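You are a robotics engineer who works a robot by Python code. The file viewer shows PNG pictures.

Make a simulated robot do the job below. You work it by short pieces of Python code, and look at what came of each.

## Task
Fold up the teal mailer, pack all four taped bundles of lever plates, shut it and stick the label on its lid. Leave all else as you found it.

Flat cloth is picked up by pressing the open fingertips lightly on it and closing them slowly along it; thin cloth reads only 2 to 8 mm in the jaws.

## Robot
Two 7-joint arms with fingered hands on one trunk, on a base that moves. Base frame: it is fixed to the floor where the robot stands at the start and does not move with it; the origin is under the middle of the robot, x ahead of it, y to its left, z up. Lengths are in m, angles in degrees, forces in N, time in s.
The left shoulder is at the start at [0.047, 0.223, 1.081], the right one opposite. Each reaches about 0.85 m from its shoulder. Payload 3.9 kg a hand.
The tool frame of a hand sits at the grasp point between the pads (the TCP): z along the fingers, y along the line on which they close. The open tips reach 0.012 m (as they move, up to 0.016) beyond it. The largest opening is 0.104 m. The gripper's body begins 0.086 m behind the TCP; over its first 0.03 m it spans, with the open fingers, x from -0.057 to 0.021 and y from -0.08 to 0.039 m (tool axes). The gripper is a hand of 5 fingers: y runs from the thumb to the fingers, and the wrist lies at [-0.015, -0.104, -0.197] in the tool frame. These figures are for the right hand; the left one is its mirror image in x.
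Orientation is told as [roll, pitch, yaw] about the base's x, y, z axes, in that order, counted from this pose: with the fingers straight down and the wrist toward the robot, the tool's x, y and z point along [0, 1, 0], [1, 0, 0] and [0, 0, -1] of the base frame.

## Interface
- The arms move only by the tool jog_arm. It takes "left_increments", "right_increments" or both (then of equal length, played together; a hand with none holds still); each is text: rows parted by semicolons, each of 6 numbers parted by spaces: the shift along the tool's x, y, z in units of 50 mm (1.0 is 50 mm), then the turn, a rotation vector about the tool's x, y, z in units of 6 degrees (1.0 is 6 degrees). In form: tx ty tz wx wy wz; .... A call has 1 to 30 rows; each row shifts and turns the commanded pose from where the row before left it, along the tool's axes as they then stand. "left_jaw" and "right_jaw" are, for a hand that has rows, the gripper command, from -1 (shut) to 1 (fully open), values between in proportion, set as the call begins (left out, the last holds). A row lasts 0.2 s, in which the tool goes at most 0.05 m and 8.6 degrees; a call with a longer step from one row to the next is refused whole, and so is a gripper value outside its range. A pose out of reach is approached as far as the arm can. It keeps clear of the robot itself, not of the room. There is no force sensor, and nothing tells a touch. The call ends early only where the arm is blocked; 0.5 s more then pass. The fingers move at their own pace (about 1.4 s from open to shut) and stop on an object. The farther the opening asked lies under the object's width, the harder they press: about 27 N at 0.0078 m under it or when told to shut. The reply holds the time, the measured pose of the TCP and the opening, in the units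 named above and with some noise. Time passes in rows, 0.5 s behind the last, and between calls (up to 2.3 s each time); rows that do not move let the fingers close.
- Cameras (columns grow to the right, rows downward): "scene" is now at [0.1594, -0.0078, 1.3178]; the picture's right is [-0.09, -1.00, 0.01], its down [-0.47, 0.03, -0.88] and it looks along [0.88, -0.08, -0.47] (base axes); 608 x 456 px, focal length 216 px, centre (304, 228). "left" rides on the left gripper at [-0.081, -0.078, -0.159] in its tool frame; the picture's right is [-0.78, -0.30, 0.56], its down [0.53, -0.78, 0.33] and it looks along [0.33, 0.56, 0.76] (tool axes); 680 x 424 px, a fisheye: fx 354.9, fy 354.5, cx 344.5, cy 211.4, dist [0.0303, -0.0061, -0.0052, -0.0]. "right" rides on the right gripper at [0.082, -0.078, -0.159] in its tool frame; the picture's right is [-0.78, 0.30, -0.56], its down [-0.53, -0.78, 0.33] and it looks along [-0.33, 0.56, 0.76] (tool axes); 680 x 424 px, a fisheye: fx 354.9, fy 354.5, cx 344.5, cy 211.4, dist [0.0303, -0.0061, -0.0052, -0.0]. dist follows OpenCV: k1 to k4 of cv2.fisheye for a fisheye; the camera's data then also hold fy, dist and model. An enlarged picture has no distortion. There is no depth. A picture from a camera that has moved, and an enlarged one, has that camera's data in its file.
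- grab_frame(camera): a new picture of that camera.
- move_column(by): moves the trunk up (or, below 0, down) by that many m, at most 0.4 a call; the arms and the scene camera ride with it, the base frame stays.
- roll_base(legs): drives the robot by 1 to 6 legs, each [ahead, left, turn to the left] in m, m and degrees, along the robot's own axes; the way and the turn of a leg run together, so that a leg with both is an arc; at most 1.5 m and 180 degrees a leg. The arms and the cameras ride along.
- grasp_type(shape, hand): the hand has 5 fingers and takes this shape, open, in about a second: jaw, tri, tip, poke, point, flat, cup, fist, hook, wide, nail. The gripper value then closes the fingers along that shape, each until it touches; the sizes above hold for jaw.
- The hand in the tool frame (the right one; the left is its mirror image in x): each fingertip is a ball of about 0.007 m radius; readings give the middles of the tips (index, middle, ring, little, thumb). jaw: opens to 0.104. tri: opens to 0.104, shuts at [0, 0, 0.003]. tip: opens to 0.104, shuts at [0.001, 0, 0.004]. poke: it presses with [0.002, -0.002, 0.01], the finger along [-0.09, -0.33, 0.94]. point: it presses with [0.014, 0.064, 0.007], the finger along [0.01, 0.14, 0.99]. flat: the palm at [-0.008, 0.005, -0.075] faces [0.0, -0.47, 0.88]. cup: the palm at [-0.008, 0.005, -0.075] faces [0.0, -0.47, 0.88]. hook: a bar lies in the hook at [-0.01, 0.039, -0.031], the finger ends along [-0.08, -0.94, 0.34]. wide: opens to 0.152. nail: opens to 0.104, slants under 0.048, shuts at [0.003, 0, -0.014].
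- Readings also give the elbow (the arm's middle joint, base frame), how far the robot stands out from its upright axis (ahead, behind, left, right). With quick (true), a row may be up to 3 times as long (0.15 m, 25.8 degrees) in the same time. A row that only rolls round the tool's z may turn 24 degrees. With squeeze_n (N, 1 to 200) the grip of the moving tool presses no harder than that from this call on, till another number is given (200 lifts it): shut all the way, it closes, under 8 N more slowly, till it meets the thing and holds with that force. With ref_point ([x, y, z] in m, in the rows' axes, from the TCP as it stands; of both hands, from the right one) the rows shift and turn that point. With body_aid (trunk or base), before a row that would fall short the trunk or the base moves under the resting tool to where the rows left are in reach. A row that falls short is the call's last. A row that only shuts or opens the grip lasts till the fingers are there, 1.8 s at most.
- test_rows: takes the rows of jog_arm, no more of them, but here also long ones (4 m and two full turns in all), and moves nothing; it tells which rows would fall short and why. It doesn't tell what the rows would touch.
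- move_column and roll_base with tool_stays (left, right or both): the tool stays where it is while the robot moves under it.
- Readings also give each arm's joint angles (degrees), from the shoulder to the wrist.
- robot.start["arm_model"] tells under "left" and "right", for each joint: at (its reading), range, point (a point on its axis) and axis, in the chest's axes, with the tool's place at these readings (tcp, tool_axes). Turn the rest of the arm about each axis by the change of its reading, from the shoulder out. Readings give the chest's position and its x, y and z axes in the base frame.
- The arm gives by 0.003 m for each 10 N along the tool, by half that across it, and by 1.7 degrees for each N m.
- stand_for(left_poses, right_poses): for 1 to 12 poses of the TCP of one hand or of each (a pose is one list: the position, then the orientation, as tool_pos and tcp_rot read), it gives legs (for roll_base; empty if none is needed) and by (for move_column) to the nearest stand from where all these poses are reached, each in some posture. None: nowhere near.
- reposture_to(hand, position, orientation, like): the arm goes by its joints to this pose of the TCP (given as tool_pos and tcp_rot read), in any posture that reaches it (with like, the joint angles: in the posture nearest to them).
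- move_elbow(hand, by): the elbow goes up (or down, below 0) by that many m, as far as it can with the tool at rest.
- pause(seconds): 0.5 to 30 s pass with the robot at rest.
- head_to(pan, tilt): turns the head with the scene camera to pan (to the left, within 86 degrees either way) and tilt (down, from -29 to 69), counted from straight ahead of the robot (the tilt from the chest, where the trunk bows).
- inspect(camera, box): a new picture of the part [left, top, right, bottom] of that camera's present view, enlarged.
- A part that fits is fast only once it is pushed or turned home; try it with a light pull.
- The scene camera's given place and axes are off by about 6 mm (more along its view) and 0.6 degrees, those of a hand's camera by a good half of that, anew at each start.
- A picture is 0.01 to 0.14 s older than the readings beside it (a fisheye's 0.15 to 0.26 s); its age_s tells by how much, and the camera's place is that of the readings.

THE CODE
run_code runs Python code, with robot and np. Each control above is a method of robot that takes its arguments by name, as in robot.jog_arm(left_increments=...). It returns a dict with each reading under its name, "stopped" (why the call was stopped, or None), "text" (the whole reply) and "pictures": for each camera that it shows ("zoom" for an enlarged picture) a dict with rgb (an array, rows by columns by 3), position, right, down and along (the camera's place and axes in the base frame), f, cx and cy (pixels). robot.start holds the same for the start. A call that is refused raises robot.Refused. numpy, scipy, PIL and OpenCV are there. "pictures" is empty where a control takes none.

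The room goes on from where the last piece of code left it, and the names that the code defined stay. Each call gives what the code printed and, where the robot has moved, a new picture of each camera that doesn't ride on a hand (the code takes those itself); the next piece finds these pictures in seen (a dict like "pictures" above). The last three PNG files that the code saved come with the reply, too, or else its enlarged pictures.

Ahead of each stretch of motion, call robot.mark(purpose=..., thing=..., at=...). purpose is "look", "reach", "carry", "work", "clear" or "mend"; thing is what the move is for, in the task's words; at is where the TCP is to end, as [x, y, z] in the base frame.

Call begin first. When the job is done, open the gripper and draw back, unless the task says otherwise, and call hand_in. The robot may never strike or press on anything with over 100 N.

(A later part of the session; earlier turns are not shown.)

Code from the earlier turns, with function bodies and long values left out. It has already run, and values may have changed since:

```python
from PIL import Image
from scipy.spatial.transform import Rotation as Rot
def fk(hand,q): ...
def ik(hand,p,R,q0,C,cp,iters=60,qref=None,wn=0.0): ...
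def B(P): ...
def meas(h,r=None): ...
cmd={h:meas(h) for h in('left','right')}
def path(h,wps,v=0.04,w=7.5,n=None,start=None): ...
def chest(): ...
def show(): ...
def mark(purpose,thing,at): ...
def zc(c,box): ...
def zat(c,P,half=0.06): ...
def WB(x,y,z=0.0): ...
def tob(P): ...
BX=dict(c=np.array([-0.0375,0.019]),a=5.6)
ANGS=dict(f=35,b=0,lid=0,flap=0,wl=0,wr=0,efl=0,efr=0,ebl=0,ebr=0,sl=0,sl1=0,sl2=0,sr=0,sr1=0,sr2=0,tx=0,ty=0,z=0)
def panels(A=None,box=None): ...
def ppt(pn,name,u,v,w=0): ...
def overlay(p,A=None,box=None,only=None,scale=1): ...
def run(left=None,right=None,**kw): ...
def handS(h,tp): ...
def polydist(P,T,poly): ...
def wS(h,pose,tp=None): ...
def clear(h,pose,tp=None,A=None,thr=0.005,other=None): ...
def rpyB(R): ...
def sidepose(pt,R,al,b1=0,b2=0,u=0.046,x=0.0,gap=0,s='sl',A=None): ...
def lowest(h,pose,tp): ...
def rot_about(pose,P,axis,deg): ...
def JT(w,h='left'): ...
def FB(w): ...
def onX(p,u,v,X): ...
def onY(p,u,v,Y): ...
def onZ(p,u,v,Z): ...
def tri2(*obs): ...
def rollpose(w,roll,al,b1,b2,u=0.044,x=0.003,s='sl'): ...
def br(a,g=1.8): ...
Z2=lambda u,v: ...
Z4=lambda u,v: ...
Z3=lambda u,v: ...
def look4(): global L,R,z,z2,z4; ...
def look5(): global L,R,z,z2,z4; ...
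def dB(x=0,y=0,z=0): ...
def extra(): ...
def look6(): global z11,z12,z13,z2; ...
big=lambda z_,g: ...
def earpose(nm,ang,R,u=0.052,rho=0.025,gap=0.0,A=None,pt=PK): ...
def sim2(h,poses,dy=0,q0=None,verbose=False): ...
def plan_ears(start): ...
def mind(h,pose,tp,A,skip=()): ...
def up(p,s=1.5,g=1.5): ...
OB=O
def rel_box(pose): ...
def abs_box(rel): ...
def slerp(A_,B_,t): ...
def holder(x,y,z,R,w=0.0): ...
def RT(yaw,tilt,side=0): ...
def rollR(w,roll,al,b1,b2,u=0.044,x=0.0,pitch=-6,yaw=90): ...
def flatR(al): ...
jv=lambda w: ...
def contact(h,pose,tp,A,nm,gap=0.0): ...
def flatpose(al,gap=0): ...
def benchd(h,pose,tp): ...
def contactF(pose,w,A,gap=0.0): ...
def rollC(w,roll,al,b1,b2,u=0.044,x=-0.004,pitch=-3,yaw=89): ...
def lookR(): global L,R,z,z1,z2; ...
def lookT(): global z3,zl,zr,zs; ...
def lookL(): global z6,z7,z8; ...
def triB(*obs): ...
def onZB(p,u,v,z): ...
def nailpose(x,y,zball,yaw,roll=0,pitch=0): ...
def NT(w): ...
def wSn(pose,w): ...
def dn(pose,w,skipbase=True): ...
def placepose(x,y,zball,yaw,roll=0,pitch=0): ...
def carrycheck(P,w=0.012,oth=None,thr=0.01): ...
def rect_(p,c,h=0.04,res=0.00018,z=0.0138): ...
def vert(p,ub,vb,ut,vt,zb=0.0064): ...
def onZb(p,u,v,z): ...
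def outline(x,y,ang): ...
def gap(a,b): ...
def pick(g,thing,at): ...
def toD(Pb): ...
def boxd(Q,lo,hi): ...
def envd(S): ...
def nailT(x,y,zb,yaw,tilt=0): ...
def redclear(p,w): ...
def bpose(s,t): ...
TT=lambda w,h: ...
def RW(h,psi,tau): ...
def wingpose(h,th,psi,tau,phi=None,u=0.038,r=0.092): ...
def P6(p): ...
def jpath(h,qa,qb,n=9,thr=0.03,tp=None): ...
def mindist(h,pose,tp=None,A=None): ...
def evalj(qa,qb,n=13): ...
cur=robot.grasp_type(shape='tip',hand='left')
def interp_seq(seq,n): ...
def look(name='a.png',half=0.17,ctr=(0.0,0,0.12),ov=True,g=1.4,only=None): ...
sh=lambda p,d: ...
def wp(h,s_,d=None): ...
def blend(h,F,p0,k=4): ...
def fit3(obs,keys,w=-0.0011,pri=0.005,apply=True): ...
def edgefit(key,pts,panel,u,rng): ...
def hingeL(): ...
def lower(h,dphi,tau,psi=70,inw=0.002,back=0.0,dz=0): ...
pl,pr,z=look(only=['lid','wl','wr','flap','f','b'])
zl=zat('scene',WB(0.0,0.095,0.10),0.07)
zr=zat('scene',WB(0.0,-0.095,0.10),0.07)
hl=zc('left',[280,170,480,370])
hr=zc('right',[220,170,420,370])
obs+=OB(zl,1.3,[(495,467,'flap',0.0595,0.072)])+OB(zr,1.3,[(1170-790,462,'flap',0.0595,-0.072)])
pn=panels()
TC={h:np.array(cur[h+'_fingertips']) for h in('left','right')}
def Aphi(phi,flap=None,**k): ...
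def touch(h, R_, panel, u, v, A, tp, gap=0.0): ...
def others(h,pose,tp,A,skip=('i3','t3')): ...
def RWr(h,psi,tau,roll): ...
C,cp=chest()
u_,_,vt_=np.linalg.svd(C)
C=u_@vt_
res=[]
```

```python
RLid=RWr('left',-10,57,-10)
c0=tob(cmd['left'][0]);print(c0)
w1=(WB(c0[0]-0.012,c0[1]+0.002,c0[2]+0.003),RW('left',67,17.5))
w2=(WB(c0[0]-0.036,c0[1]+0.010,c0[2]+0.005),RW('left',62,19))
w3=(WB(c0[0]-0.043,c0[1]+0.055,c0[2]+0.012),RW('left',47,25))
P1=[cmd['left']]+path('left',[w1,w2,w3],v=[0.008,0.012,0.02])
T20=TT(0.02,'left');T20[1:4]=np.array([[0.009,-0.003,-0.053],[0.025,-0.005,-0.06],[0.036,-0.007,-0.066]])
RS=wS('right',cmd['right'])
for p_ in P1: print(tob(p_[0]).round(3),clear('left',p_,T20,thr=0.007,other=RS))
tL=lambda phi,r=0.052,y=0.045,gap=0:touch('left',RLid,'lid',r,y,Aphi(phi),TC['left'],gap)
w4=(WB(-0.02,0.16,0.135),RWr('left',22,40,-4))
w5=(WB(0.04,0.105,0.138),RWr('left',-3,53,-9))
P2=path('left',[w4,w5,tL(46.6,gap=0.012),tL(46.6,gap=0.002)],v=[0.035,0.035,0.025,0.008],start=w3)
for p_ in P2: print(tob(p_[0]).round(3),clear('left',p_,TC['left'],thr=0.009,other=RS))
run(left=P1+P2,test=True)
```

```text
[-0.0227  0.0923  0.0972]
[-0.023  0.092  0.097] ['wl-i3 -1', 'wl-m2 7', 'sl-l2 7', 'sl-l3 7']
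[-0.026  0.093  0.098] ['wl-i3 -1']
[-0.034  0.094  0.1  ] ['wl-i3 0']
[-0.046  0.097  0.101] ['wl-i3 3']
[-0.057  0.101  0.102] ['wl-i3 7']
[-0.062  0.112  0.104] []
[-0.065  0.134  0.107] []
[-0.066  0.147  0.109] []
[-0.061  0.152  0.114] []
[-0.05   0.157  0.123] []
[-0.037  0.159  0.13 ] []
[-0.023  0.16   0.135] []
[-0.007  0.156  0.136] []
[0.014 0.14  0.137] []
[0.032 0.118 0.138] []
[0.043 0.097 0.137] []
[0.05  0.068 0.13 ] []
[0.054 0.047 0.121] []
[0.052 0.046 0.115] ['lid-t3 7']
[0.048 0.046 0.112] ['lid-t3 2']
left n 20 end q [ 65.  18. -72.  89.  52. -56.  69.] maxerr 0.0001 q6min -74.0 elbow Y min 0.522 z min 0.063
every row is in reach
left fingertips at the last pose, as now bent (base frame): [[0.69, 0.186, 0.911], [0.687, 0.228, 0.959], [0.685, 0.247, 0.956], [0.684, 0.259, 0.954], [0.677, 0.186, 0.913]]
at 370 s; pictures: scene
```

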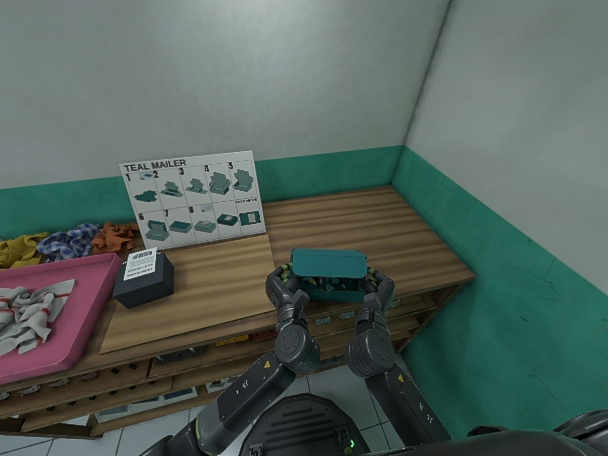

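```python
w0=(WB(c0[0],c0[1]+0.004,c0[2]+0.001),RW('left',68,17))
w1=(WB(c0[0]-0.012,c0[1]+0.006,c0[2]+0.003),RW('left',67,17.5))
w2=(WB(c0[0]-0.036,c0[1]+0.012,c0[2]+0.005),RW('left',62,19))
P1=[w0,w0]+path('left',[w1,w2,w3],v=[0.008,0.012,0.02],start=w0)
rh=sh(cmd['right'],dB(0,-0.002,-0.002))
mark('clear','left wing of the mailer lid',w3[0])
run(left=P1,right=[rh],left_jaw=jv(0.024),quiet=True)
pl,pr,z=look(only=['lid','wl','wr','flap','f','b','sl1','sr1']);show();print(extra())
```

```text
left B [-0.1087  0.2773  0.1089] err mm [-0.3 -3.6 -0.3] deg 0.3 w 0.0237 q [13.5, 30.2, -55.3, 129.0, -27.8, -63.1, 131.3] elb [-0.4   0.66  0.1 ]
right B [-0.1351  0.0367  0.0987] err mm [-0.9 -0.4  3.5] deg 0.5 w 0.0 q [-17.4, 11.8, -22.6, 128.4, -61.2, -60.6, 142.4] elb [-0.61  0.02  0.07]
['time_s: 373.4']
at 373 s; pictures: scene, a.png, z.png
```

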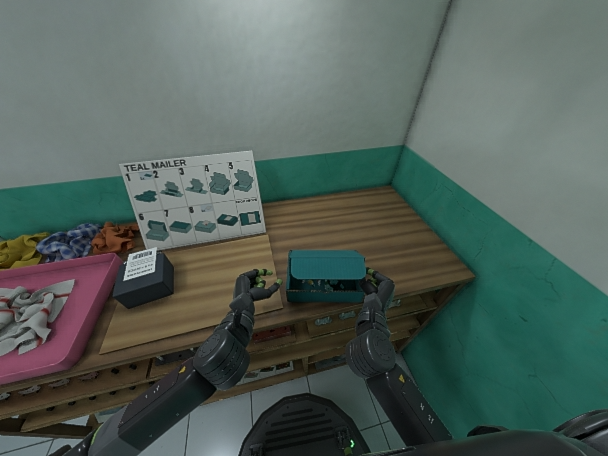

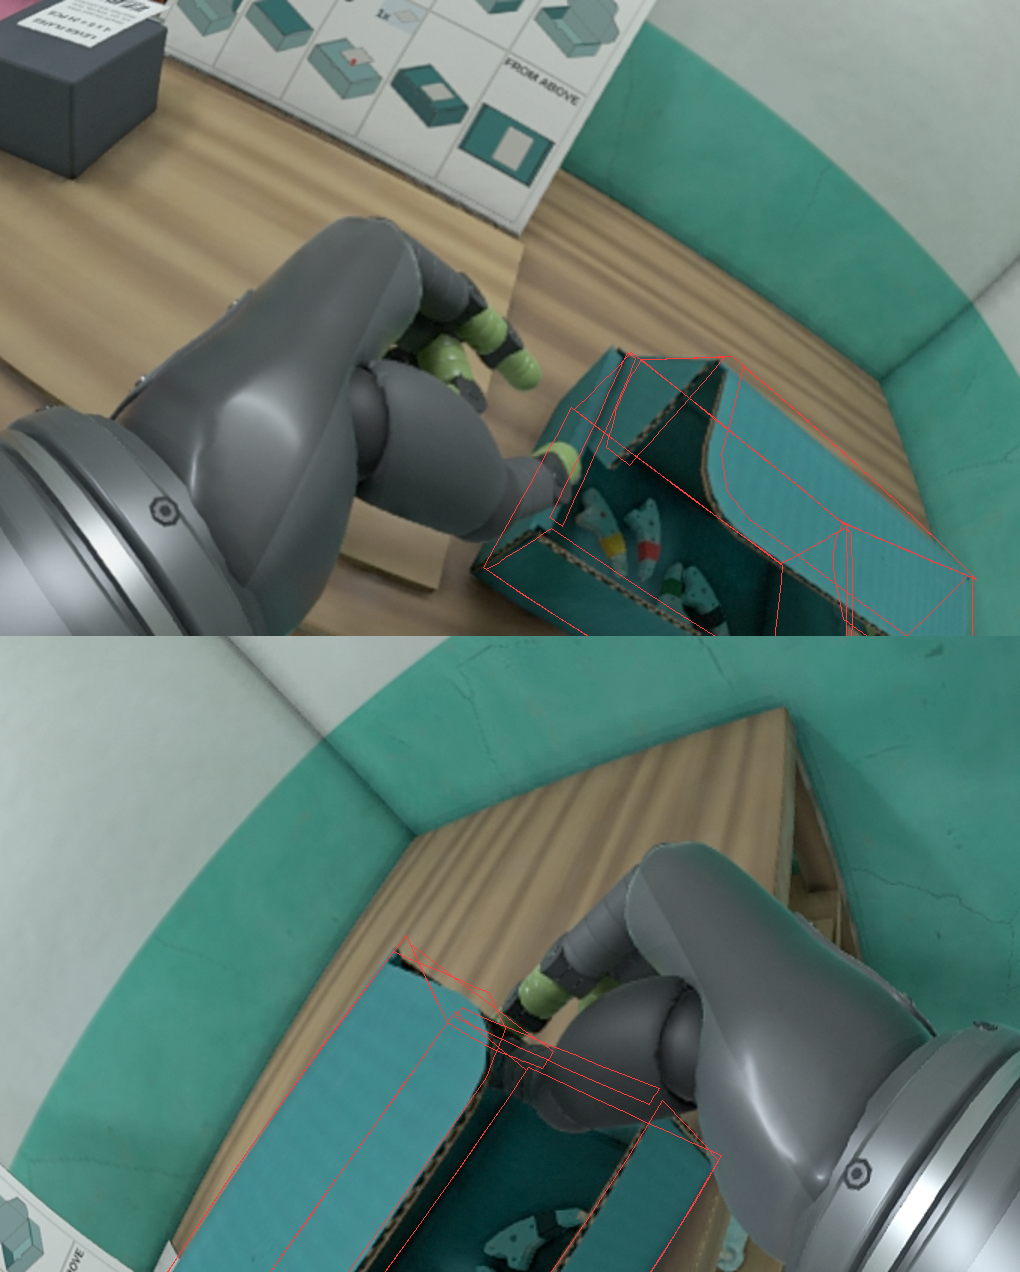

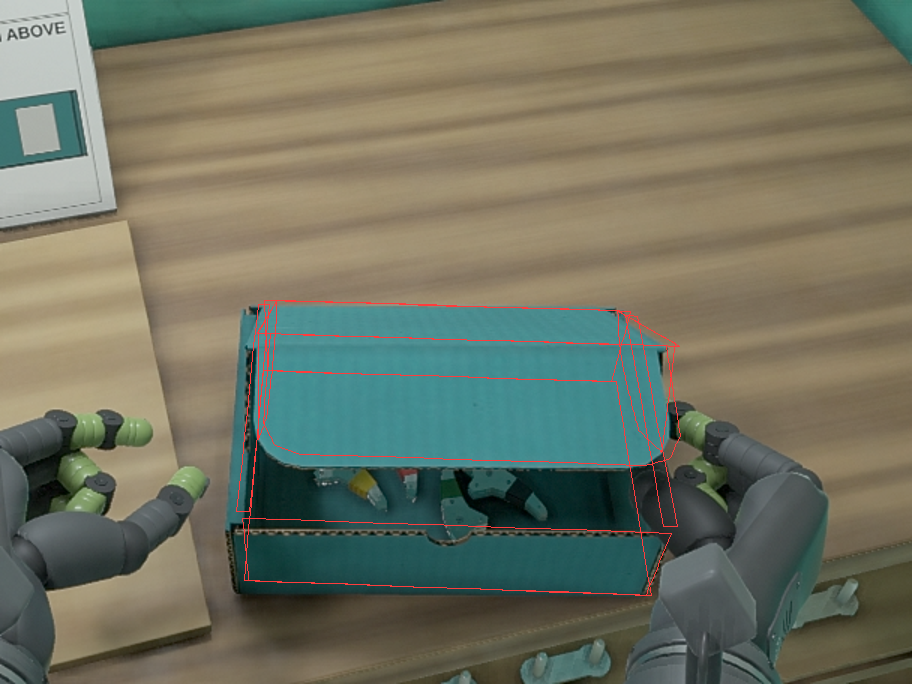

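```python
z=zat('scene',WB(0,0,0.09),0.125);Image.fromarray(up(z,2.2,1.6)).save('z.png')
hl=zc('left',[300,210,680,424]);Image.fromarray(up(hl,1.8,1.8)).save('a.png');print(hl['rgb'].shape)
```

```text
(680, 680, 3)
at 373 s; pictures: z.png, a.png
```

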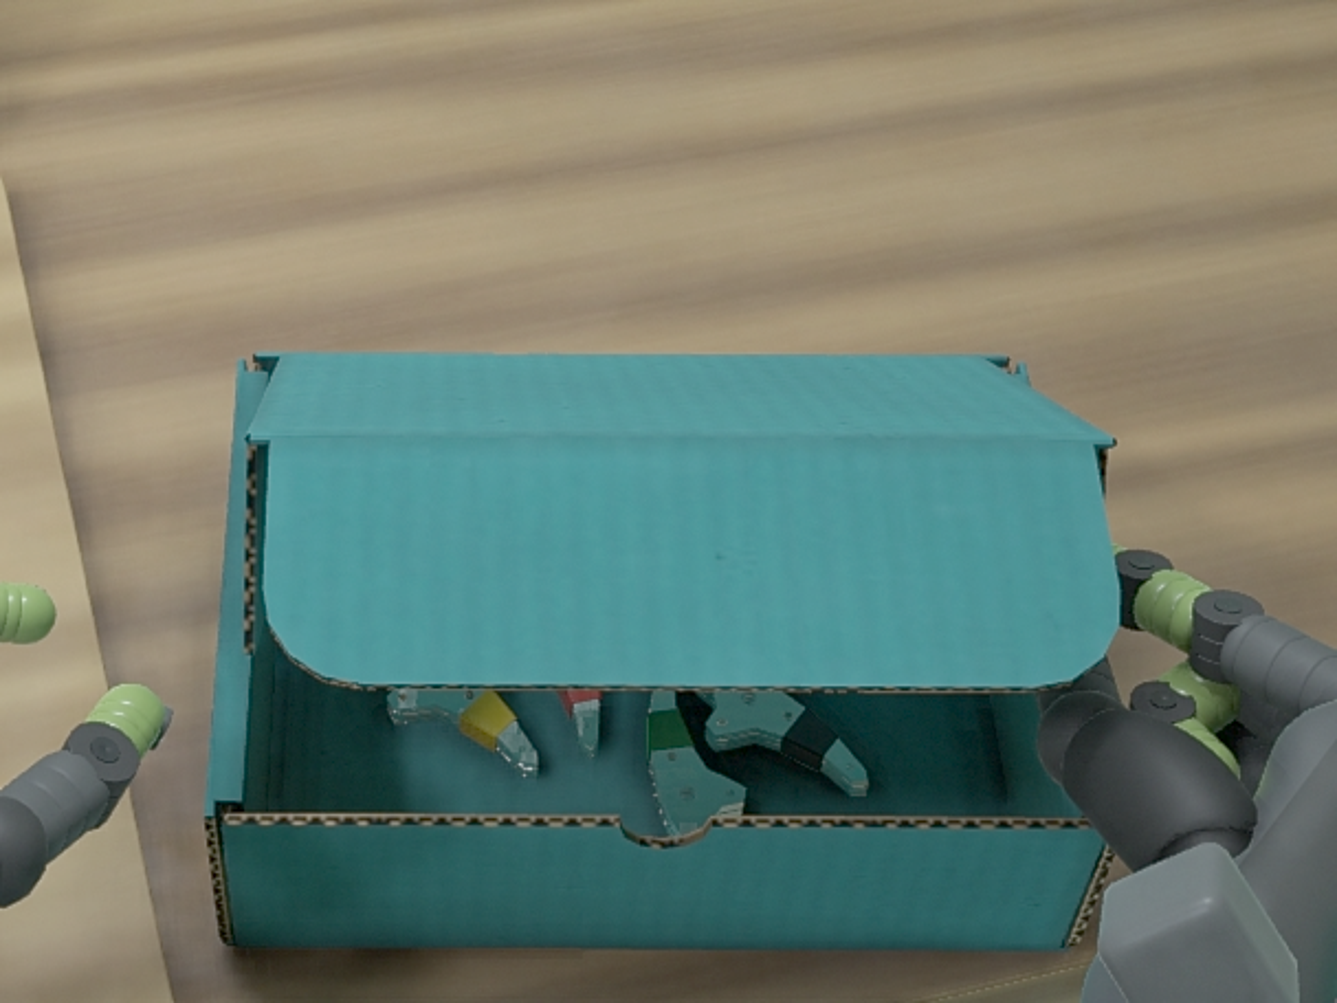

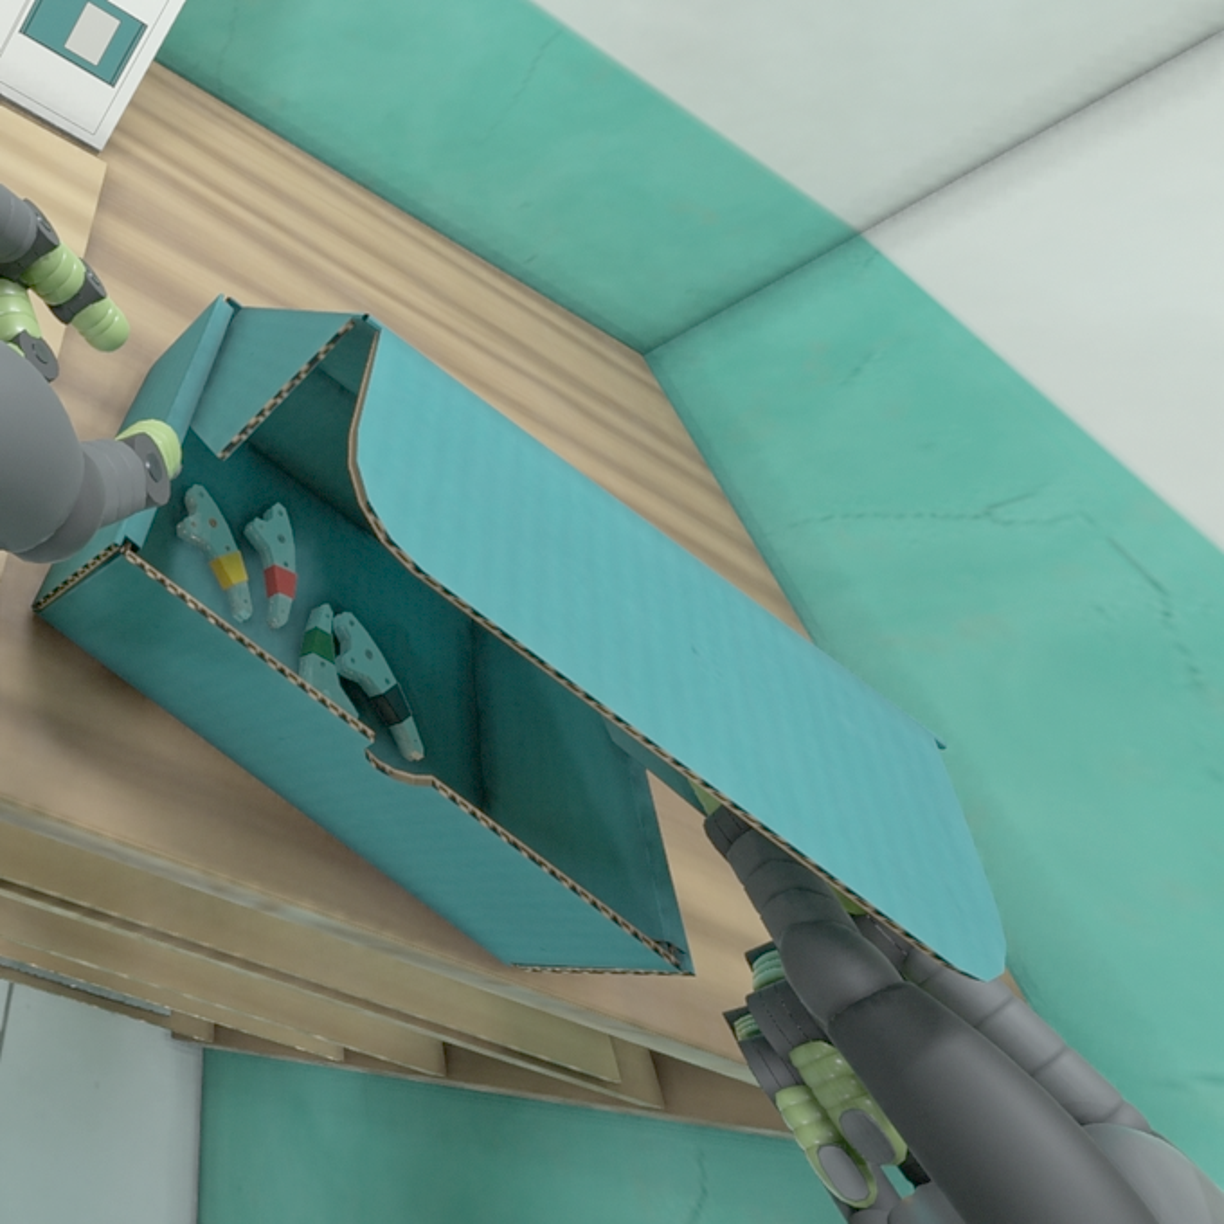

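```python
obs=OB(z,2.2,[(248,438,'lid',0.133,0.097),(1114,443,'lid',0.133,-0.097),(255,357,'b',0.0645,0.1045),(1008,359,'b',0.0645,-0.1045),(226,818,'f',0.0645,-0.1045),(620,821,'f',0.0645,-0.0112),(713,822,'f',0.0645,0.0112),(233,944,'f',-0.001,-0.1045),(1066,947,'f',-0.001,0.1045),(350,686,'flap',0.0595,0.072),(1040,690,'flap',0.0595,-0.072),(249,652,'wl',0.055,-0.108)])
obs+=OB(hl,1.8,[(366,318,'lid',0.133,0.097),(942,746,'lid',0.133,-0.097),(230,300,'b',0.0645,0.1045),(128,552,'f',0.0645,-0.1045),(678,962,'f',0.0645,0.1045),(222,456,'wl',0.055,-0.108)])
fit3(obs,['lid','b','flap','f','wl'],pri=0.05);phi=ANGS['b']+ANGS['lid']-90;print(BX,phi)
RLid=RWr('left',-10,57,-10)
w4=(WB(-0.02,0.158,0.135),RWr('left',22,40,-4))
w5=(WB(0.04,0.105,0.138),RWr('left',-3,53,-9))
P2=path('left',[w4,w5,tL(phi,gap=0.012),tL(phi,gap=0.002)],v=[0.035,0.035,0.025,0.008])
P2+=[tL(phi,gap=-0.001),tL(phi+1,gap=-0.002)]
for p_ in P2: print(tob(p_[0]).round(3),clear('left',p_,TC['left'],thr=0.009))
mark('reach','lid of the teal mailer',P2[-1][0])
run(left=P2,left_jaw=-1,squeeze_n=22,quiet=True)
pl,pr,z=look(only=['lid','wl','wr','flap','f','b','sl1','sr1']);show();print(extra())
```

```text
shift [-0.1  6.1  1.9] {'lid': 49.181, 'b': 88.788, 'flap': 48.625, 'f': 88.827, 'wl': 89.565} res [0.4 0.8 1.1 0.7 0.8 0.6 0.5 1.  2.2 0.6 1.5 1.1 0.9 1.3 1.5 0.4 1.6 1.1]
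{'c': array([-0.0857,  0.1273]), 'a': np.float64(-14.056906638286979)} 47.9688162115271
[-0.055  0.149  0.114] []
[-0.045  0.156  0.124] []
[-0.034  0.158  0.131] []
[-0.021  0.158  0.135] []
[-0.005  0.152  0.136] []
[0.016 0.136 0.137] []
[0.033 0.116 0.138] []
[0.043 0.096 0.137] []
[0.049 0.067 0.13 ] []
[0.053 0.047 0.12 ] []
[0.05  0.046 0.114] ['lid-t3 7']
[0.046 0.046 0.112] ['lid-t3 2']
[0.044 0.046 0.109] ['lid-t3 -1', 'lid-i3 6']
[0.043 0.046 0.108] ['lid-t3 -3', 'lid-i3 4']
left B [-0.0306  0.1605  0.108 ] err mm [ 2.5 -1.4 -0.1] deg 0.4 w 0.0001 q [62.5, 19.3, -70.7, 93.0, 48.5, -58.0, 72.1] elb [-0.19  0.58  0.23]
right B [-0.1348  0.0366  0.0984] err mm [-0.6 -0.5  3.2] deg 0.4 w 0.0 q [-17.5, 11.8, -22.7, 128.6, -61.2, -60.6, 142.3] elb [-0.61  0.02  0.07]
['time_s: 376.6']
at 377 s; pictures: scene, a.png, z.png
```

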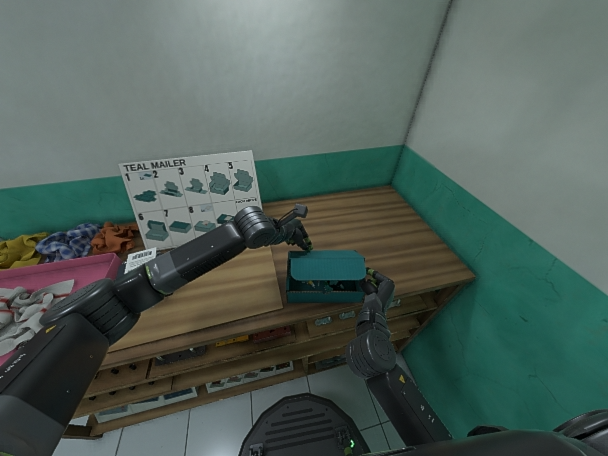

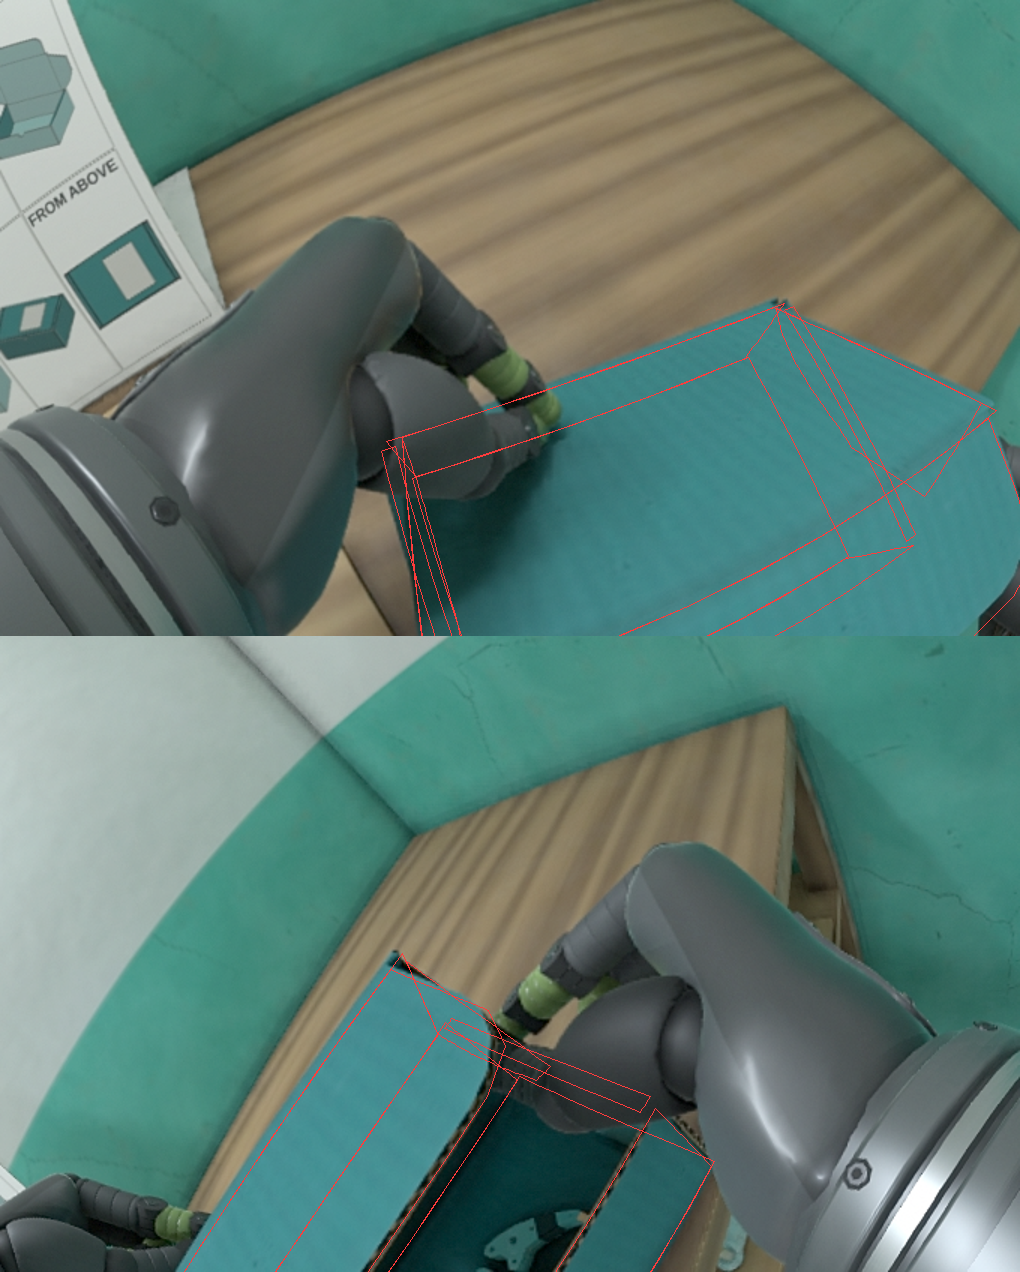

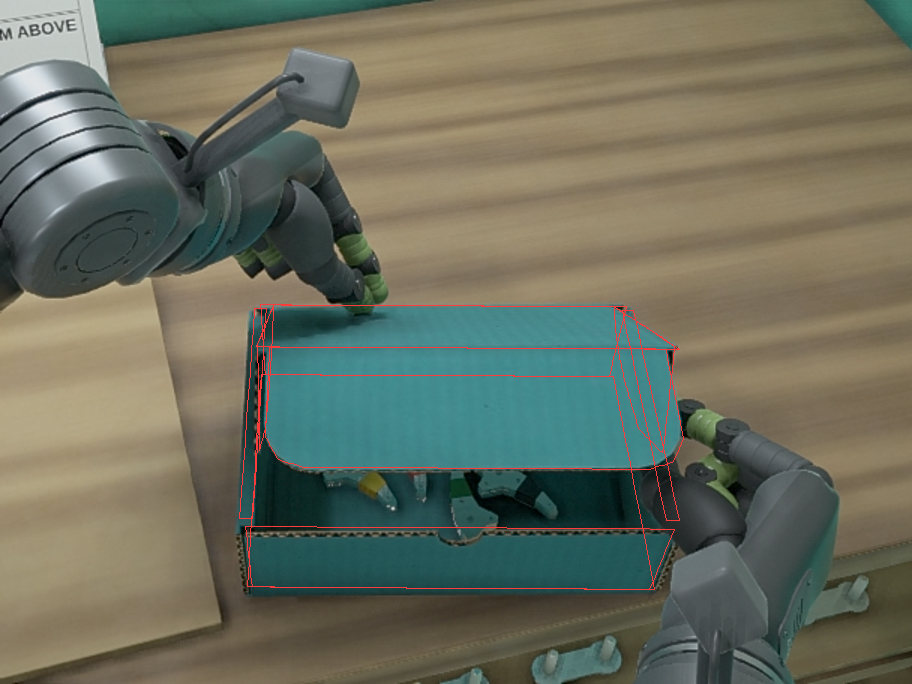

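```python
LS=wS('left',cmd['left'])
states=[(49,49),(52,70),(56,90),(59,106),(72,103)]
res=[]
for psi in(15,30,45,60):
  for tau in(10,20,30,40):
    for roll in(-20,0,20):
        R_=RWr('right',psi,tau,roll)
        ms=[others('right',touch('right',R_,'flap',0.034,0.0,Aphi(f,fl),TC['right']),TC['right'],Aphi(f,fl)) for f,fl in states]
        p_=touch('right',R_,'flap',0.034,0.0,Aphi(59,106),TC['right'])
        q,e,el=ik('right',p_[0],p_[1],[-10,30,0,130,0,-55,90],C,cp)
        res.append((min(m[0] for m in ms),psi,tau,roll,['%.0f %s'%(m[0]*1000,m[1]) for m in ms],q.round(),round(float(e),4),B(el).round(2)))
res.sort(key=lambda r:-r[0])
for r in res[:20]:print(r[1:])
```

```text
(60, 40, -20, ['11 flap-m1', '15 flap-i2', '14 flap-i2', '12 flap-i2', '10 flap-i2'], array([ -7., -13., -31., 133., -52., -92., 108.]), 0.0002, array([-0.55,  0.16,  0.07]))
(60, 40, 0, ['10 flap-r1', '15 flap-i2', '14 flap-i2', '11 flap-i2', '9 flap-i2'], array([-12.,  -6., -33., 134., -54., -78., 100.]), 0.0001, array([-0.58,  0.12,  0.07]))
(60, 40, 20, ['14 flap-t2', '17 flap-i2', '14 flap-i2', '11 flap-i2', '9 flap-i2'], array([-17.,   1., -32., 134., -54., -64.,  92.]), 0.0, array([-0.61,  0.08,  0.07]))
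(60, 30, 20, ['7 flap-l1', '16 flap-i2', '15 flap-i2', '12 flap-i2', '11 flap-i2'], array([-26.,  -5., -26., 131., -63., -43., 102.]), 0.0, array([-0.65,  0.12,  0.09]))
(45, 40, -20, ['7 flap-r1', '13 flap-i2', '11 flap-i2', '8 flap-i2', '7 flap-i2'], array([ -5.,  -3., -27., 139., -33., -91., 101.]), 0.0, array([-0.54,  0.09,  0.06]))
(45, 40, 0, ['7 flap-r1', '14 flap-i2', '11 flap-i2', '8 flap-i2', '6 flap-i2'], array([-11.,   5., -28., 139., -33., -74.,  92.]), 0.0, array([-0.58,  0.06,  0.06]))
(60, 30, -20, ['4 flap-m1', '13 flap-i2', '14 flap-i2', '13 flap-i2', '11 f-i2'], array([-17., -15., -29., 134., -53., -74., 114.]), 0.0001, array([-0.6 ,  0.17,  0.08]))
(60, 30, 0, ['4 flap-r1', '14 flap-i2', '14 flap-i2', '12 flap-i2', '11 flap-i2'], array([-22., -10., -28., 133., -59., -59., 108.]), 0.0001, array([-0.63,  0.14,  0.08]))
(45, 40, 20, ['13 flap-l1', '15 flap-i2', '12 flap-i2', '6 flap-m1', '3 flap-m1'], array([-16.,  13., -26., 139., -32., -57.,  84.]), 0.0, array([-0.61,  0.01,  0.07]))
(45, 30, 20, ['2 flap-l1', '9 flap-r1', '11 flap-m1', '7 flap-m1', '5 flap-m1'], array([-24.,   8., -20., 135., -36., -37.,  90.]), 0.0, array([-0.65,  0.04,  0.08]))
(30, 40, -20, ['3 flap-r1', '8 flap-m1', '7 flap-m1', '4 flap-i2', '2 flap-i2'], array([ -3.,   9., -22., 141., -11., -89.,  96.]), 0.0, array([-0.54,  0.03,  0.06]))
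(60, 20, 0, ['1 flap-r1', '9 flap-r1', '14 flap-i2', '13 flap-i2', '11 f-i2'], array([-30., -17., -22., 130., -65., -36., 117.]), 0.0, array([-0.66,  0.19,  0.11]))
(60, 20, 20, ['1 flap-l1', '9 flap-r1', '15 flap-i2', '13 flap-i2', '12 flap-i2'], array([-34., -22., -14., 126., -83., -13., 119.]), 0.0002, array([-0.67,  0.21,  0.13]))
(45, 30, -20, ['0 flap-r1', '9 flap-m1', '10 flap-i2', '9 flap-i2', '8 flap-i2'], array([-14.,  -3., -24., 139., -31., -74., 105.]), 0.0, array([-0.59,  0.1 ,  0.07]))
(45, 30, 0, ['-2 flap-r1', '8 flap-r1', '11 flap-i2', '9 flap-i2', '7 flap-i2'], array([-20.,   2., -23., 138., -34., -55.,  97.]), 0.0, array([-0.63,  0.07,  0.07]))
(60, 20, -20, ['-3 flap-m1', '8 flap-m1', '13 flap-i2', '13 flap-i2', '9 f-i2'], array([-25., -18., -25., 133., -54., -54., 120.]), 0.0001, array([-0.64,  0.19,  0.1 ]))
(60, 10, 0, ['-3 flap-m1', '5 flap-r1', '13 flap-i2', '13 flap-i2', '8 f-i2'], array([-34., -22., -16., 125., -84., -19., 141.]), 0.0, array([-0.67,  0.21,  0.13]))
(30, 40, 0, ['4 flap-l1', '8 flap-r1', '4 flap-m1', '-0 flap-m1', '-3 flap-m1'], array([ -9.,  18., -22., 141., -10., -69.,  87.]), 0.0, array([-0.57, -0.02,  0.07]))
(45, 20, -20, ['-4 flap-m1', '3 flap-m1', '9 flap-m1', '9 flap-i2', '4 f-m1'], array([-22.,  -5., -19., 138., -28., -55., 108.]), 0.0, array([-0.64,  0.12,  0.08]))
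(30, 30, -20, ['-6 flap-r1', '3 flap-m1', '3 flap-m1', '3 flap-m1', '2 f-m1'], array([-11.,  10., -17., 141.,  -7., -72.,  99.]), 0.0, array([-0.58,  0.02,  0.06]))
at 377 s; pictures: none, as the robot has not moved
```

```python
for psi,tau,roll in((55,45,10),(55,50,0),(50,50,10),(60,45,10),(50,55,0)):
    R_=RWr('right',psi,tau,roll)
    ms=[others('right',touch('right',R_,'flap',0.034,0.01,Aphi(f,fl),TC['right']),TC['right'],Aphi(f,fl)) for f,fl in states]
    p_=touch('right',R_,'flap',0.034,0.01,Aphi(59,106),TC['right'])
    q,e,el=ik('right',p_[0],p_[1],[-10,30,0,130,0,-55,90],C,cp)
    print(psi,tau,roll,['%.0f %s'%(m[0]*1000,m[1]) for m in ms],q.round(),round(float(e),4),B(el).round(2),clear('right',touch('right',R_,'flap',0.034,0.01,Aphi(49,49),TC['right']),TC['right'],thr=-1,other=LS))
RF0=RWr('right',55,50,8);RF1=RWr('right',58,40,8)
def tR(phi,fl,u=0.034,v=0.01,gap=0):
    f=np.clip((fl-49)/(100-49),0,1);return touch('right',slerp(RF0,RF1,f),'flap',u,v,Aphi(phi,fl),TC['right'],gap)
for s_ in states: print(s_,tob(tR(*s_)[0]).round(3),others('right',tR(*s_),TC['right'],Aphi(*s_)))
c0=tob(cmd['right'][0]);print(c0,rpyB(cmd['right'][1]))
T24=TT(0.024,'right');T24[1:4]=np.array([[-0.009,-0.003,-0.053],[-0.025,-0.005,-0.06],[-0.036,-0.007,-0.066]])
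r0=(WB(c0[0],c0[1]-0.001,c0[2]+0.003),cmd['right'][1])
r1=(WB(c0[0]-0.012,c0[1]-0.003,c0[2]+0.005),RW('right',66,17.5))
r2=(WB(c0[0]-0.038,c0[1]-0.008,c0[2]+0.006),RW('right',62,19))
r3=(WB(-0.085,-0.125,0.11),RW('right',55,26))
r4=(WB(-0.10,-0.125,0.16),RWr('right',52,38,4))
r5=(WB(-0.08,-0.07,0.19),RWr('right',54,47,7))
Q1=path('right',[r1,r2,r3],v=[0.008,0.012,0.02],start=r0)
Q2=path('right',[r4,r5,tR(49,49,gap=0.016),tR(49,49,gap=0.004)],v=[0.03,0.035,0.035,0.012],start=r3)
for p_ in Q1: print(tob(p_[0]).round(3),clear('right',p_,T24,Aphi(49),thr=0.008,other=LS))
for p_ in Q2: print(tob(p_[0]).round(3),clear('right',p_,T24,Aphi(49),thr=0.01,other=LS))
run(right=[r0]+Q1+Q2+[tR(*s_) for s_ in states],test=True)
```

```text
55 45 10 ['15 flap-r1', '16 flap-i2', '13 flap-i2', '9 flap-i2', '7 flap-i2'] [ -9.   1. -34. 135. -47. -79.  90.] 0.0 [-0.57  0.08  0.06] []
55 50 0 ['16 flap-i2', '16 flap-i2', '13 flap-i2', '9 flap-i2', '6 flap-i2'] [ -2.  -3. -36. 134. -46. -95.  92.] 0.0 [-0.52  0.1   0.06] []
50 50 10 ['17 flap-i2', '15 flap-i2', '12 flap-i2', '7 flap-i2', '5 flap-i2'] [ -4.   5. -35. 137. -39. -86.  85.] 0.0 [-0.54  0.05  0.06] []
60 45 10 ['15 flap-r1', '16 flap-i2', '14 flap-i2', '10 flap-i2', '8 flap-i2'] [ -9.  -3. -36. 133. -53. -81.  92.] 0.0001 [-0.57  0.1   0.06] []
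50 55 0 ['16 flap-i2', '15 flap-i2', '11 flap-i2', '7 flap-i2', '4 flap-i2'] [   3.    1.  -36.  135.  -39. -102.   87.] 0.0 [-0.5   0.07  0.06] []
(49, 49) [-0.062  0.004  0.161] (np.float64(0.01641479336407797), 'flap-i2')
(52, 70) [-0.074  0.012  0.14 ] (np.float64(0.015890619913362006), 'flap-i2')
(56, 90) [-0.073  0.012  0.119] (np.float64(0.013709798824526765), 'flap-i2')
(59, 106) [-0.068  0.012  0.106] (np.float64(0.010712447601002147), 'flap-i2')
(72, 103) [-0.074  0.012  0.076] (np.float64(0.008513668033350782), 'flap-i2')
[-0.0251 -0.0993  0.0952] [ 47.9 -64.2 -39.1]
[-0.028 -0.101  0.099] []
[-0.035 -0.102  0.1  ] ['wr-t3 7']
[-0.044 -0.103  0.1  ] ['wr-t3 5']
[-0.054 -0.105  0.101] []
[-0.065 -0.108  0.101] []
[-0.078 -0.118  0.106] []
[-0.085 -0.125  0.11 ] []
[-0.092 -0.125  0.126] []
[-0.1   -0.125  0.153] []
[-0.096 -0.114  0.174] []
[-0.083 -0.078  0.189] []
[-0.074 -0.041  0.188] []
[-0.067 -0.003  0.181] []
[-0.064  0.004  0.172] []
[-0.063  0.004  0.165] ['flap-t3 4', 'flap-i3 4']
right n 21 end q [  15.   26.  -66.  131.  -41. -102.  132.] maxerr 0.0838 q6min -111.0 elbow Y min -0.215 z min 0.074
right hand would fall short: row 9, 10, 11, 12 (row 9: joint 4 at its end (1 is at the shoulder); short by 0.017 m and 4.0 degrees; another posture of the arm reaches the last pose; with body_aid the robot looks for a place from which the rows are in reach)
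right fingertips at the last pose, as now bent (base frame): [[0.566, 0.158, 0.878], [0.517, 0.133, 0.909], [0.504, 0.124, 0.9], [0.494, 0.117, 0.894], [0.557, 0.167, 0.876]]
at 377 s; pictures: scene
```

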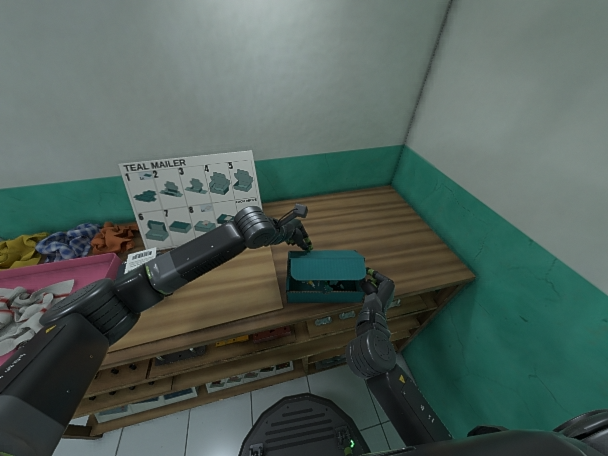

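```python
C,cp=chest();u_,_,vt_=np.linalg.svd(C);C=u_@vt_
tt,T_,P_,A_=fk('right',cur['right_joint angles']);SH=C@P_[1]+cp;print('shoulder',tob(SH).round(3))
WR=np.array([-0.015,-0.104,-0.197])
wd=lambda p:np.linalg.norm(p[0]+p[1]@WR-SH)
print('now',wd(cmd['right']),cur['right_joint angles'][3],[round(wd(p_),3) for p_ in (r1,r2,r3,r4,r5)],[round(wd(tR(*s_)),3) for s_ in states])
for psi,tau,roll in((55,50,8),(65,50,8),(75,50,0),(65,60,0),(55,65,0),(45,70,0),(30,70,0),(70,40,10)):
    R_=RWr('right',psi,tau,roll)
    print(psi,tau,roll,[round(wd(touch('right',R_,'flap',0.034,0.01,Aphi(f,fl),TC['right'])),3) for f,fl in states],round(wd((WB(-0.045,-0.13,0.17),R_)),3),round(wd((WB(-0.045,-0.135,0.12),R_)),3))
for psi,tau in((62,19),(50,20),(40,20),(30,20),(20,25),(62,10)):
    R_=RW('right',psi,tau);print(psi,tau,[round(wd((WB(*x),R_)),3) for x in((-0.06,-0.125,0.1),(-0.04,-0.135,0.12),(-0.035,-0.13,0.17),(-0.04,-0.08,0.2))])
```

```text
shoulder [-0.409 -0.165  0.385]
now 0.31364312432518215 128.6 [np.float64(0.296), np.float64(0.273), np.float64(0.233), np.float64(0.166), np.float64(0.182)] [np.float64(0.252), np.float64(0.259), np.float64(0.272), np.float64(0.285), np.float64(0.301)]
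55 50 8 [np.float64(0.252), np.float64(0.259), np.float64(0.269), np.float64(0.279), np.float64(0.292)] 0.204 0.229
65 50 8 [np.float64(0.274), np.float64(0.283), np.float64(0.292), np.float64(0.301), np.float64(0.314)] 0.213 0.236
75 50 0 [np.float64(0.314), np.float64(0.318), np.float64(0.326), np.float64(0.334), np.float64(0.344)] 0.238 0.256
65 60 0 [np.float64(0.304), np.float64(0.306), np.float64(0.313), np.float64(0.321), np.float64(0.329)] 0.24 0.254
55 65 0 [np.float64(0.292), np.float64(0.294), np.float64(0.301), np.float64(0.309), np.float64(0.316)] 0.238 0.251
45 70 0 [np.float64(0.286), np.float64(0.288), np.float64(0.294), np.float64(0.302), np.float64(0.308)] 0.241 0.252
30 70 0 [np.float64(0.264), np.float64(0.265), np.float64(0.272), np.float64(0.28), np.float64(0.287)] 0.236 0.248
70 40 10 [np.float64(0.28), np.float64(0.292), np.float64(0.304), np.float64(0.314), np.float64(0.328)] 0.215 0.243
62 19 [np.float64(0.272), np.float64(0.265), np.float64(0.23), np.float64(0.221)]
50 20 [np.float64(0.269), np.float64(0.263), np.float64(0.229), np.float64(0.209)]
40 20 [np.float64(0.277), np.float64(0.274), np.float64(0.24), np.float64(0.213)]
30 20 [np.float64(0.293), np.float64(0.292), np.float64(0.261), np.float64(0.228)]
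20 25 [np.float64(0.302), np.float64(0.305), np.float64(0.278), np.float64(0.244)]
62 10 [np.float64(0.297), np.float64(0.287), np.float64(0.25), np.float64(0.237)]
at 377 s; pictures: none, as the robot has not moved
```

```python
from scipy.optimize import minimize
A55=Aphi(55,49);PN55=panels({**ANGS,**A55})
S24,N24=handS('right',T24);S0,N0=handS('right',TC['right'])
def md(pose,S,PNx,keys=('flap','lid','wr','sr','sr1','f')):
    P=S[:,:3]@pose[1].T+pose[0];return min((polydist(P,*PNx[k])-S[:,3]).min() for k in keys)
RF0=RWr('right',65,42,10);RF1=RWr('right',60,40,8)
end=tR(55,49,gap=0.012);print(tob(end[0]),wd(end),md(end,S0,PN55))
def mk(x): return [(WB(*(x[i:i+3]*0.01)),RWr('right',*(x[i+3:i+6]*10))) for i in(0,6,12)]
def dense(ws,n=4):
    out=[]
    for a,b in zip(ws[:-1],ws[1:]):
        for t in np.linspace(0,1,n+1)[1:]: out.append((a[0]*(1-t)+b[0]*t,slerp(a[1],b[1],t)))
    return out
def cost(x):
    ws=[r2]+mk(x)+[end];D=dense(ws,3);c=0
    for i,p_ in enumerate(D):
        c+=max(0,0.25-wd(p_))**2*1e4+max(0,0.011-md(p_,S24 if i<5 else S0,PN55))**2*1e5
    for a,b in zip(ws[:-1],ws[1:]): c+=(np.linalg.norm(a[0]-b[0])/0.1)**2*0.5+(Rot.from_matrix(a[1].T@b[1]).magnitude()/0.6)**2*0.5
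    return c
x0=np.array([-6,-12.8,11.5,5.8,1.8,0, -5,-12.5,15.5,6,2,0.3, -5.5,-6,17.5,6.5,3.2,0.8])
s=minimize(cost,x0,method='L-BFGS-B',options=dict(maxiter=40,eps=1e-3));print(s.fun,s.x.reshape(3,6).round(2))
for p_ in dense([r2]+mk(s.x)+[end],3): print(tob(p_[0]).round(3),round(wd(p_),3),round(md(p_,S24,PN55)*1000),round(md(p_,S0,PN55)*1000))
```

```text
[-0.0756  0.0032  0.1582] 0.2617500233207825 0.011999999999999955
0.7330437634587018 [[ -6.04 -13.78  12.23   6.75   1.98   0.7 ]
 [ -5.6  -12.12  16.09   7.48   2.04   1.29]
 [ -6.08  -5.79  16.35   7.38   2.94   1.4 ]]
[-0.062 -0.117  0.108] 0.269 11 15
[-0.061 -0.128  0.115] 0.265 13 22
[-0.06  -0.138  0.122] 0.261 19 31
[-0.059 -0.132  0.135] 0.256 12 25
[-0.057 -0.127  0.148] 0.252 11 22
[-0.056 -0.121  0.161] 0.25 12 21
[-0.058 -0.1    0.162] 0.25 9 11
[-0.059 -0.079  0.163] 0.252 11 12
[-0.061 -0.058  0.163] 0.257 12 13
[-0.066 -0.038  0.162] 0.256 12 13
[-0.071 -0.017  0.16 ] 0.258 12 12
[-0.076  0.003  0.158] 0.262 12 12
at 377 s; pictures: none, as the robot has not moved
```

```python
WP=mk(s.x)
Q1=[r0,r0]+path('right',[r1,r2,WP[0]],v=[0.008,0.013,0.018],start=r0)
Q1+=[Q1[-1]]
n=len(Q1)
L1=[tL(phi+1,gap=-0.004)]*(n-3)+[tL(51,gap=-0.0035),tL(53.5,gap=-0.003),tL(55,gap=-0.003)]
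for a_,b_ in zip(Q1,L1): print(tob(a_[0]).round(3),tob(b_[0]).round(3))
mark('clear','right wing of the mailer lid',WP[0][0])
run(left=L1,right=Q1,right_jaw=jv(0.024),quiet=True)
ANGS['lid']=55+90-ANGS['b']
pl,pr,z=look(only=['lid','wl','wr','flap','f','b','sl1','sr1'],half=0.15,ctr=(0,0,0.1));show();print(extra())
```

```text
[-0.025 -0.1    0.098] [0.041 0.046 0.107]
[-0.025 -0.1    0.098] [0.041 0.046 0.107]
[-0.028 -0.101  0.099] [0.041 0.046 0.107]
[-0.036 -0.102  0.1  ] [0.041 0.046 0.107]
[-0.049 -0.104  0.101] [0.041 0.046 0.107]
[-0.062 -0.106  0.101] [0.041 0.046 0.107]
[-0.063 -0.113  0.104] [0.041 0.046 0.107]
[-0.062 -0.128  0.115] [0.04  0.046 0.106]
[-0.06  -0.138  0.122] [0.039 0.046 0.104]
[-0.06  -0.138  0.122] [0.038 0.046 0.103]
left B [-0.0361  0.1619  0.1036] err mm [ 1.4 -1.2  0.2] deg 0.3 w 0.0001 q [61.6, 19.9, -70.8, 94.3, 47.5, -58.0, 72.9] elb [-0.2   0.58  0.23]
right B [-0.1796  0.0074  0.1213] err mm [-1.8 -1.  -1. ] deg 0.2 w 0.0261 q [-26.7, 22.9, -18.5, 139.1, -56.6, -59.8, 138.0] elb [-0.66 -0.04  0.11]
['time_s: 379.0']
at 380 s; pictures: scene, a.png, z.png
```

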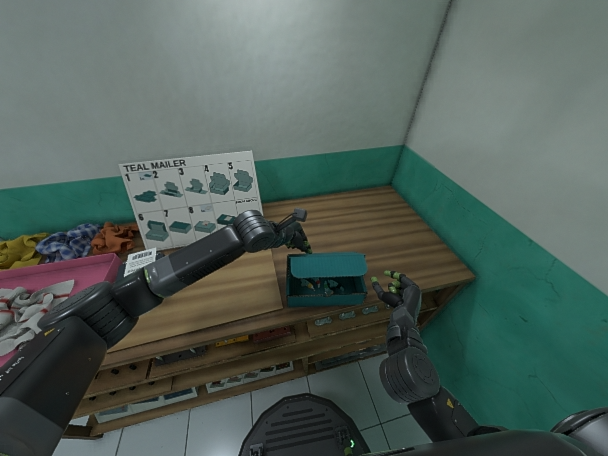

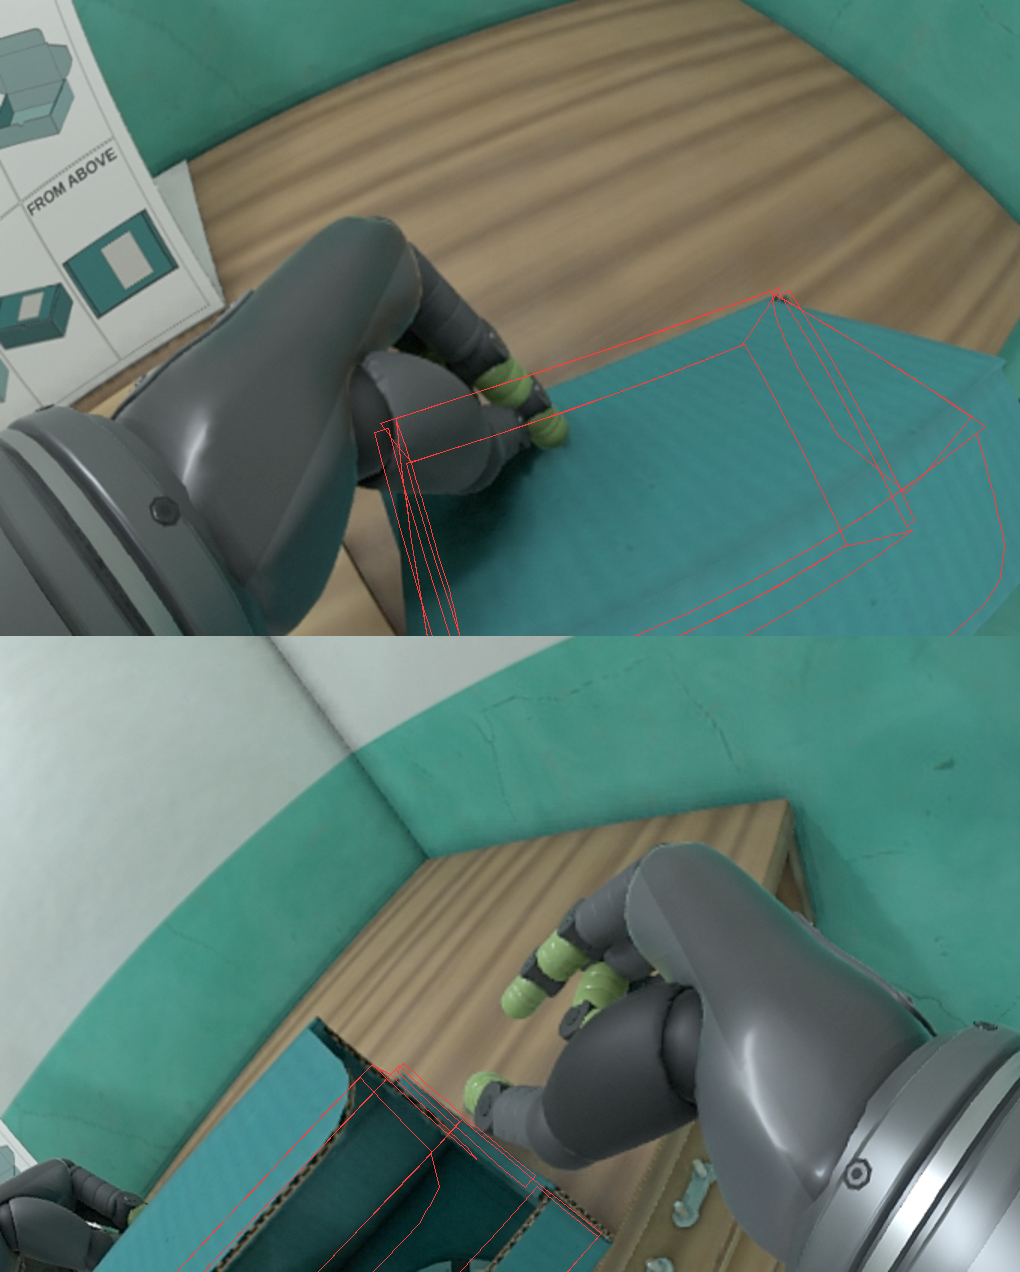

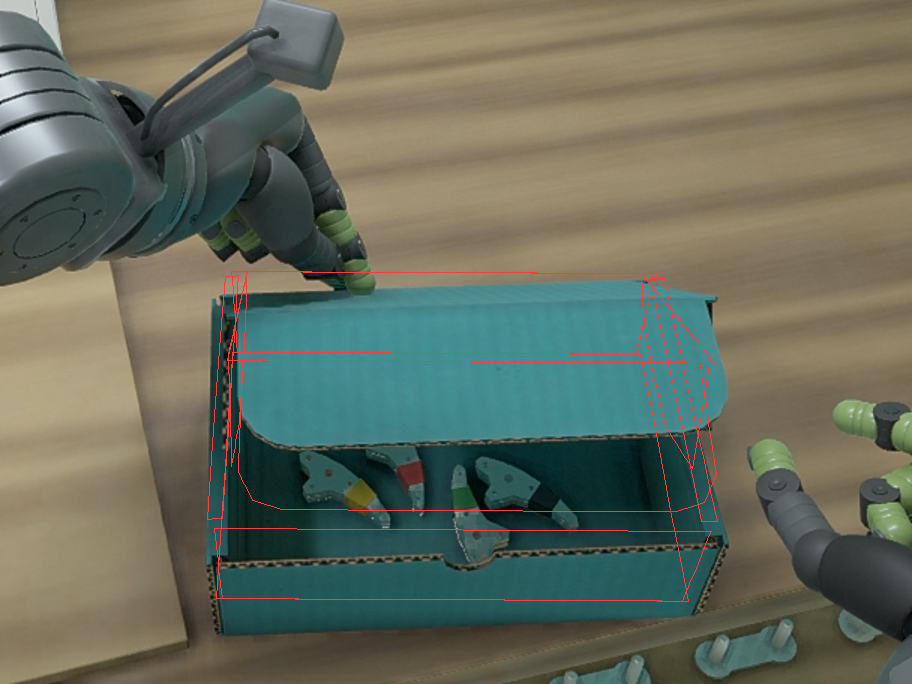

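```python
z=zat('scene',WB(-0.01,0,0.09),0.125);Image.fromarray(up(z,2.2,1.6)).save('z.png')
hl=zc('left',[250,170,470,390]);hr=zc('right',[120,200,420,424])
Image.fromarray(np.hstack([up(hl,1.2,1.9),up(hr,1.2,1.9)])).save('b.png')
print(cur['left_fingertips'],cur['left_gripper_width'])
```

```text
[[-0.0039, -0.0081, -0.0003], [0.009, -0.0025, -0.0512], [0.0247, -0.007, -0.0596], [0.036, -0.0072, -0.065], [0.0067, 0.0032, -0.0009]] 0.0001
at 383 s; pictures: z.png, b.png
```

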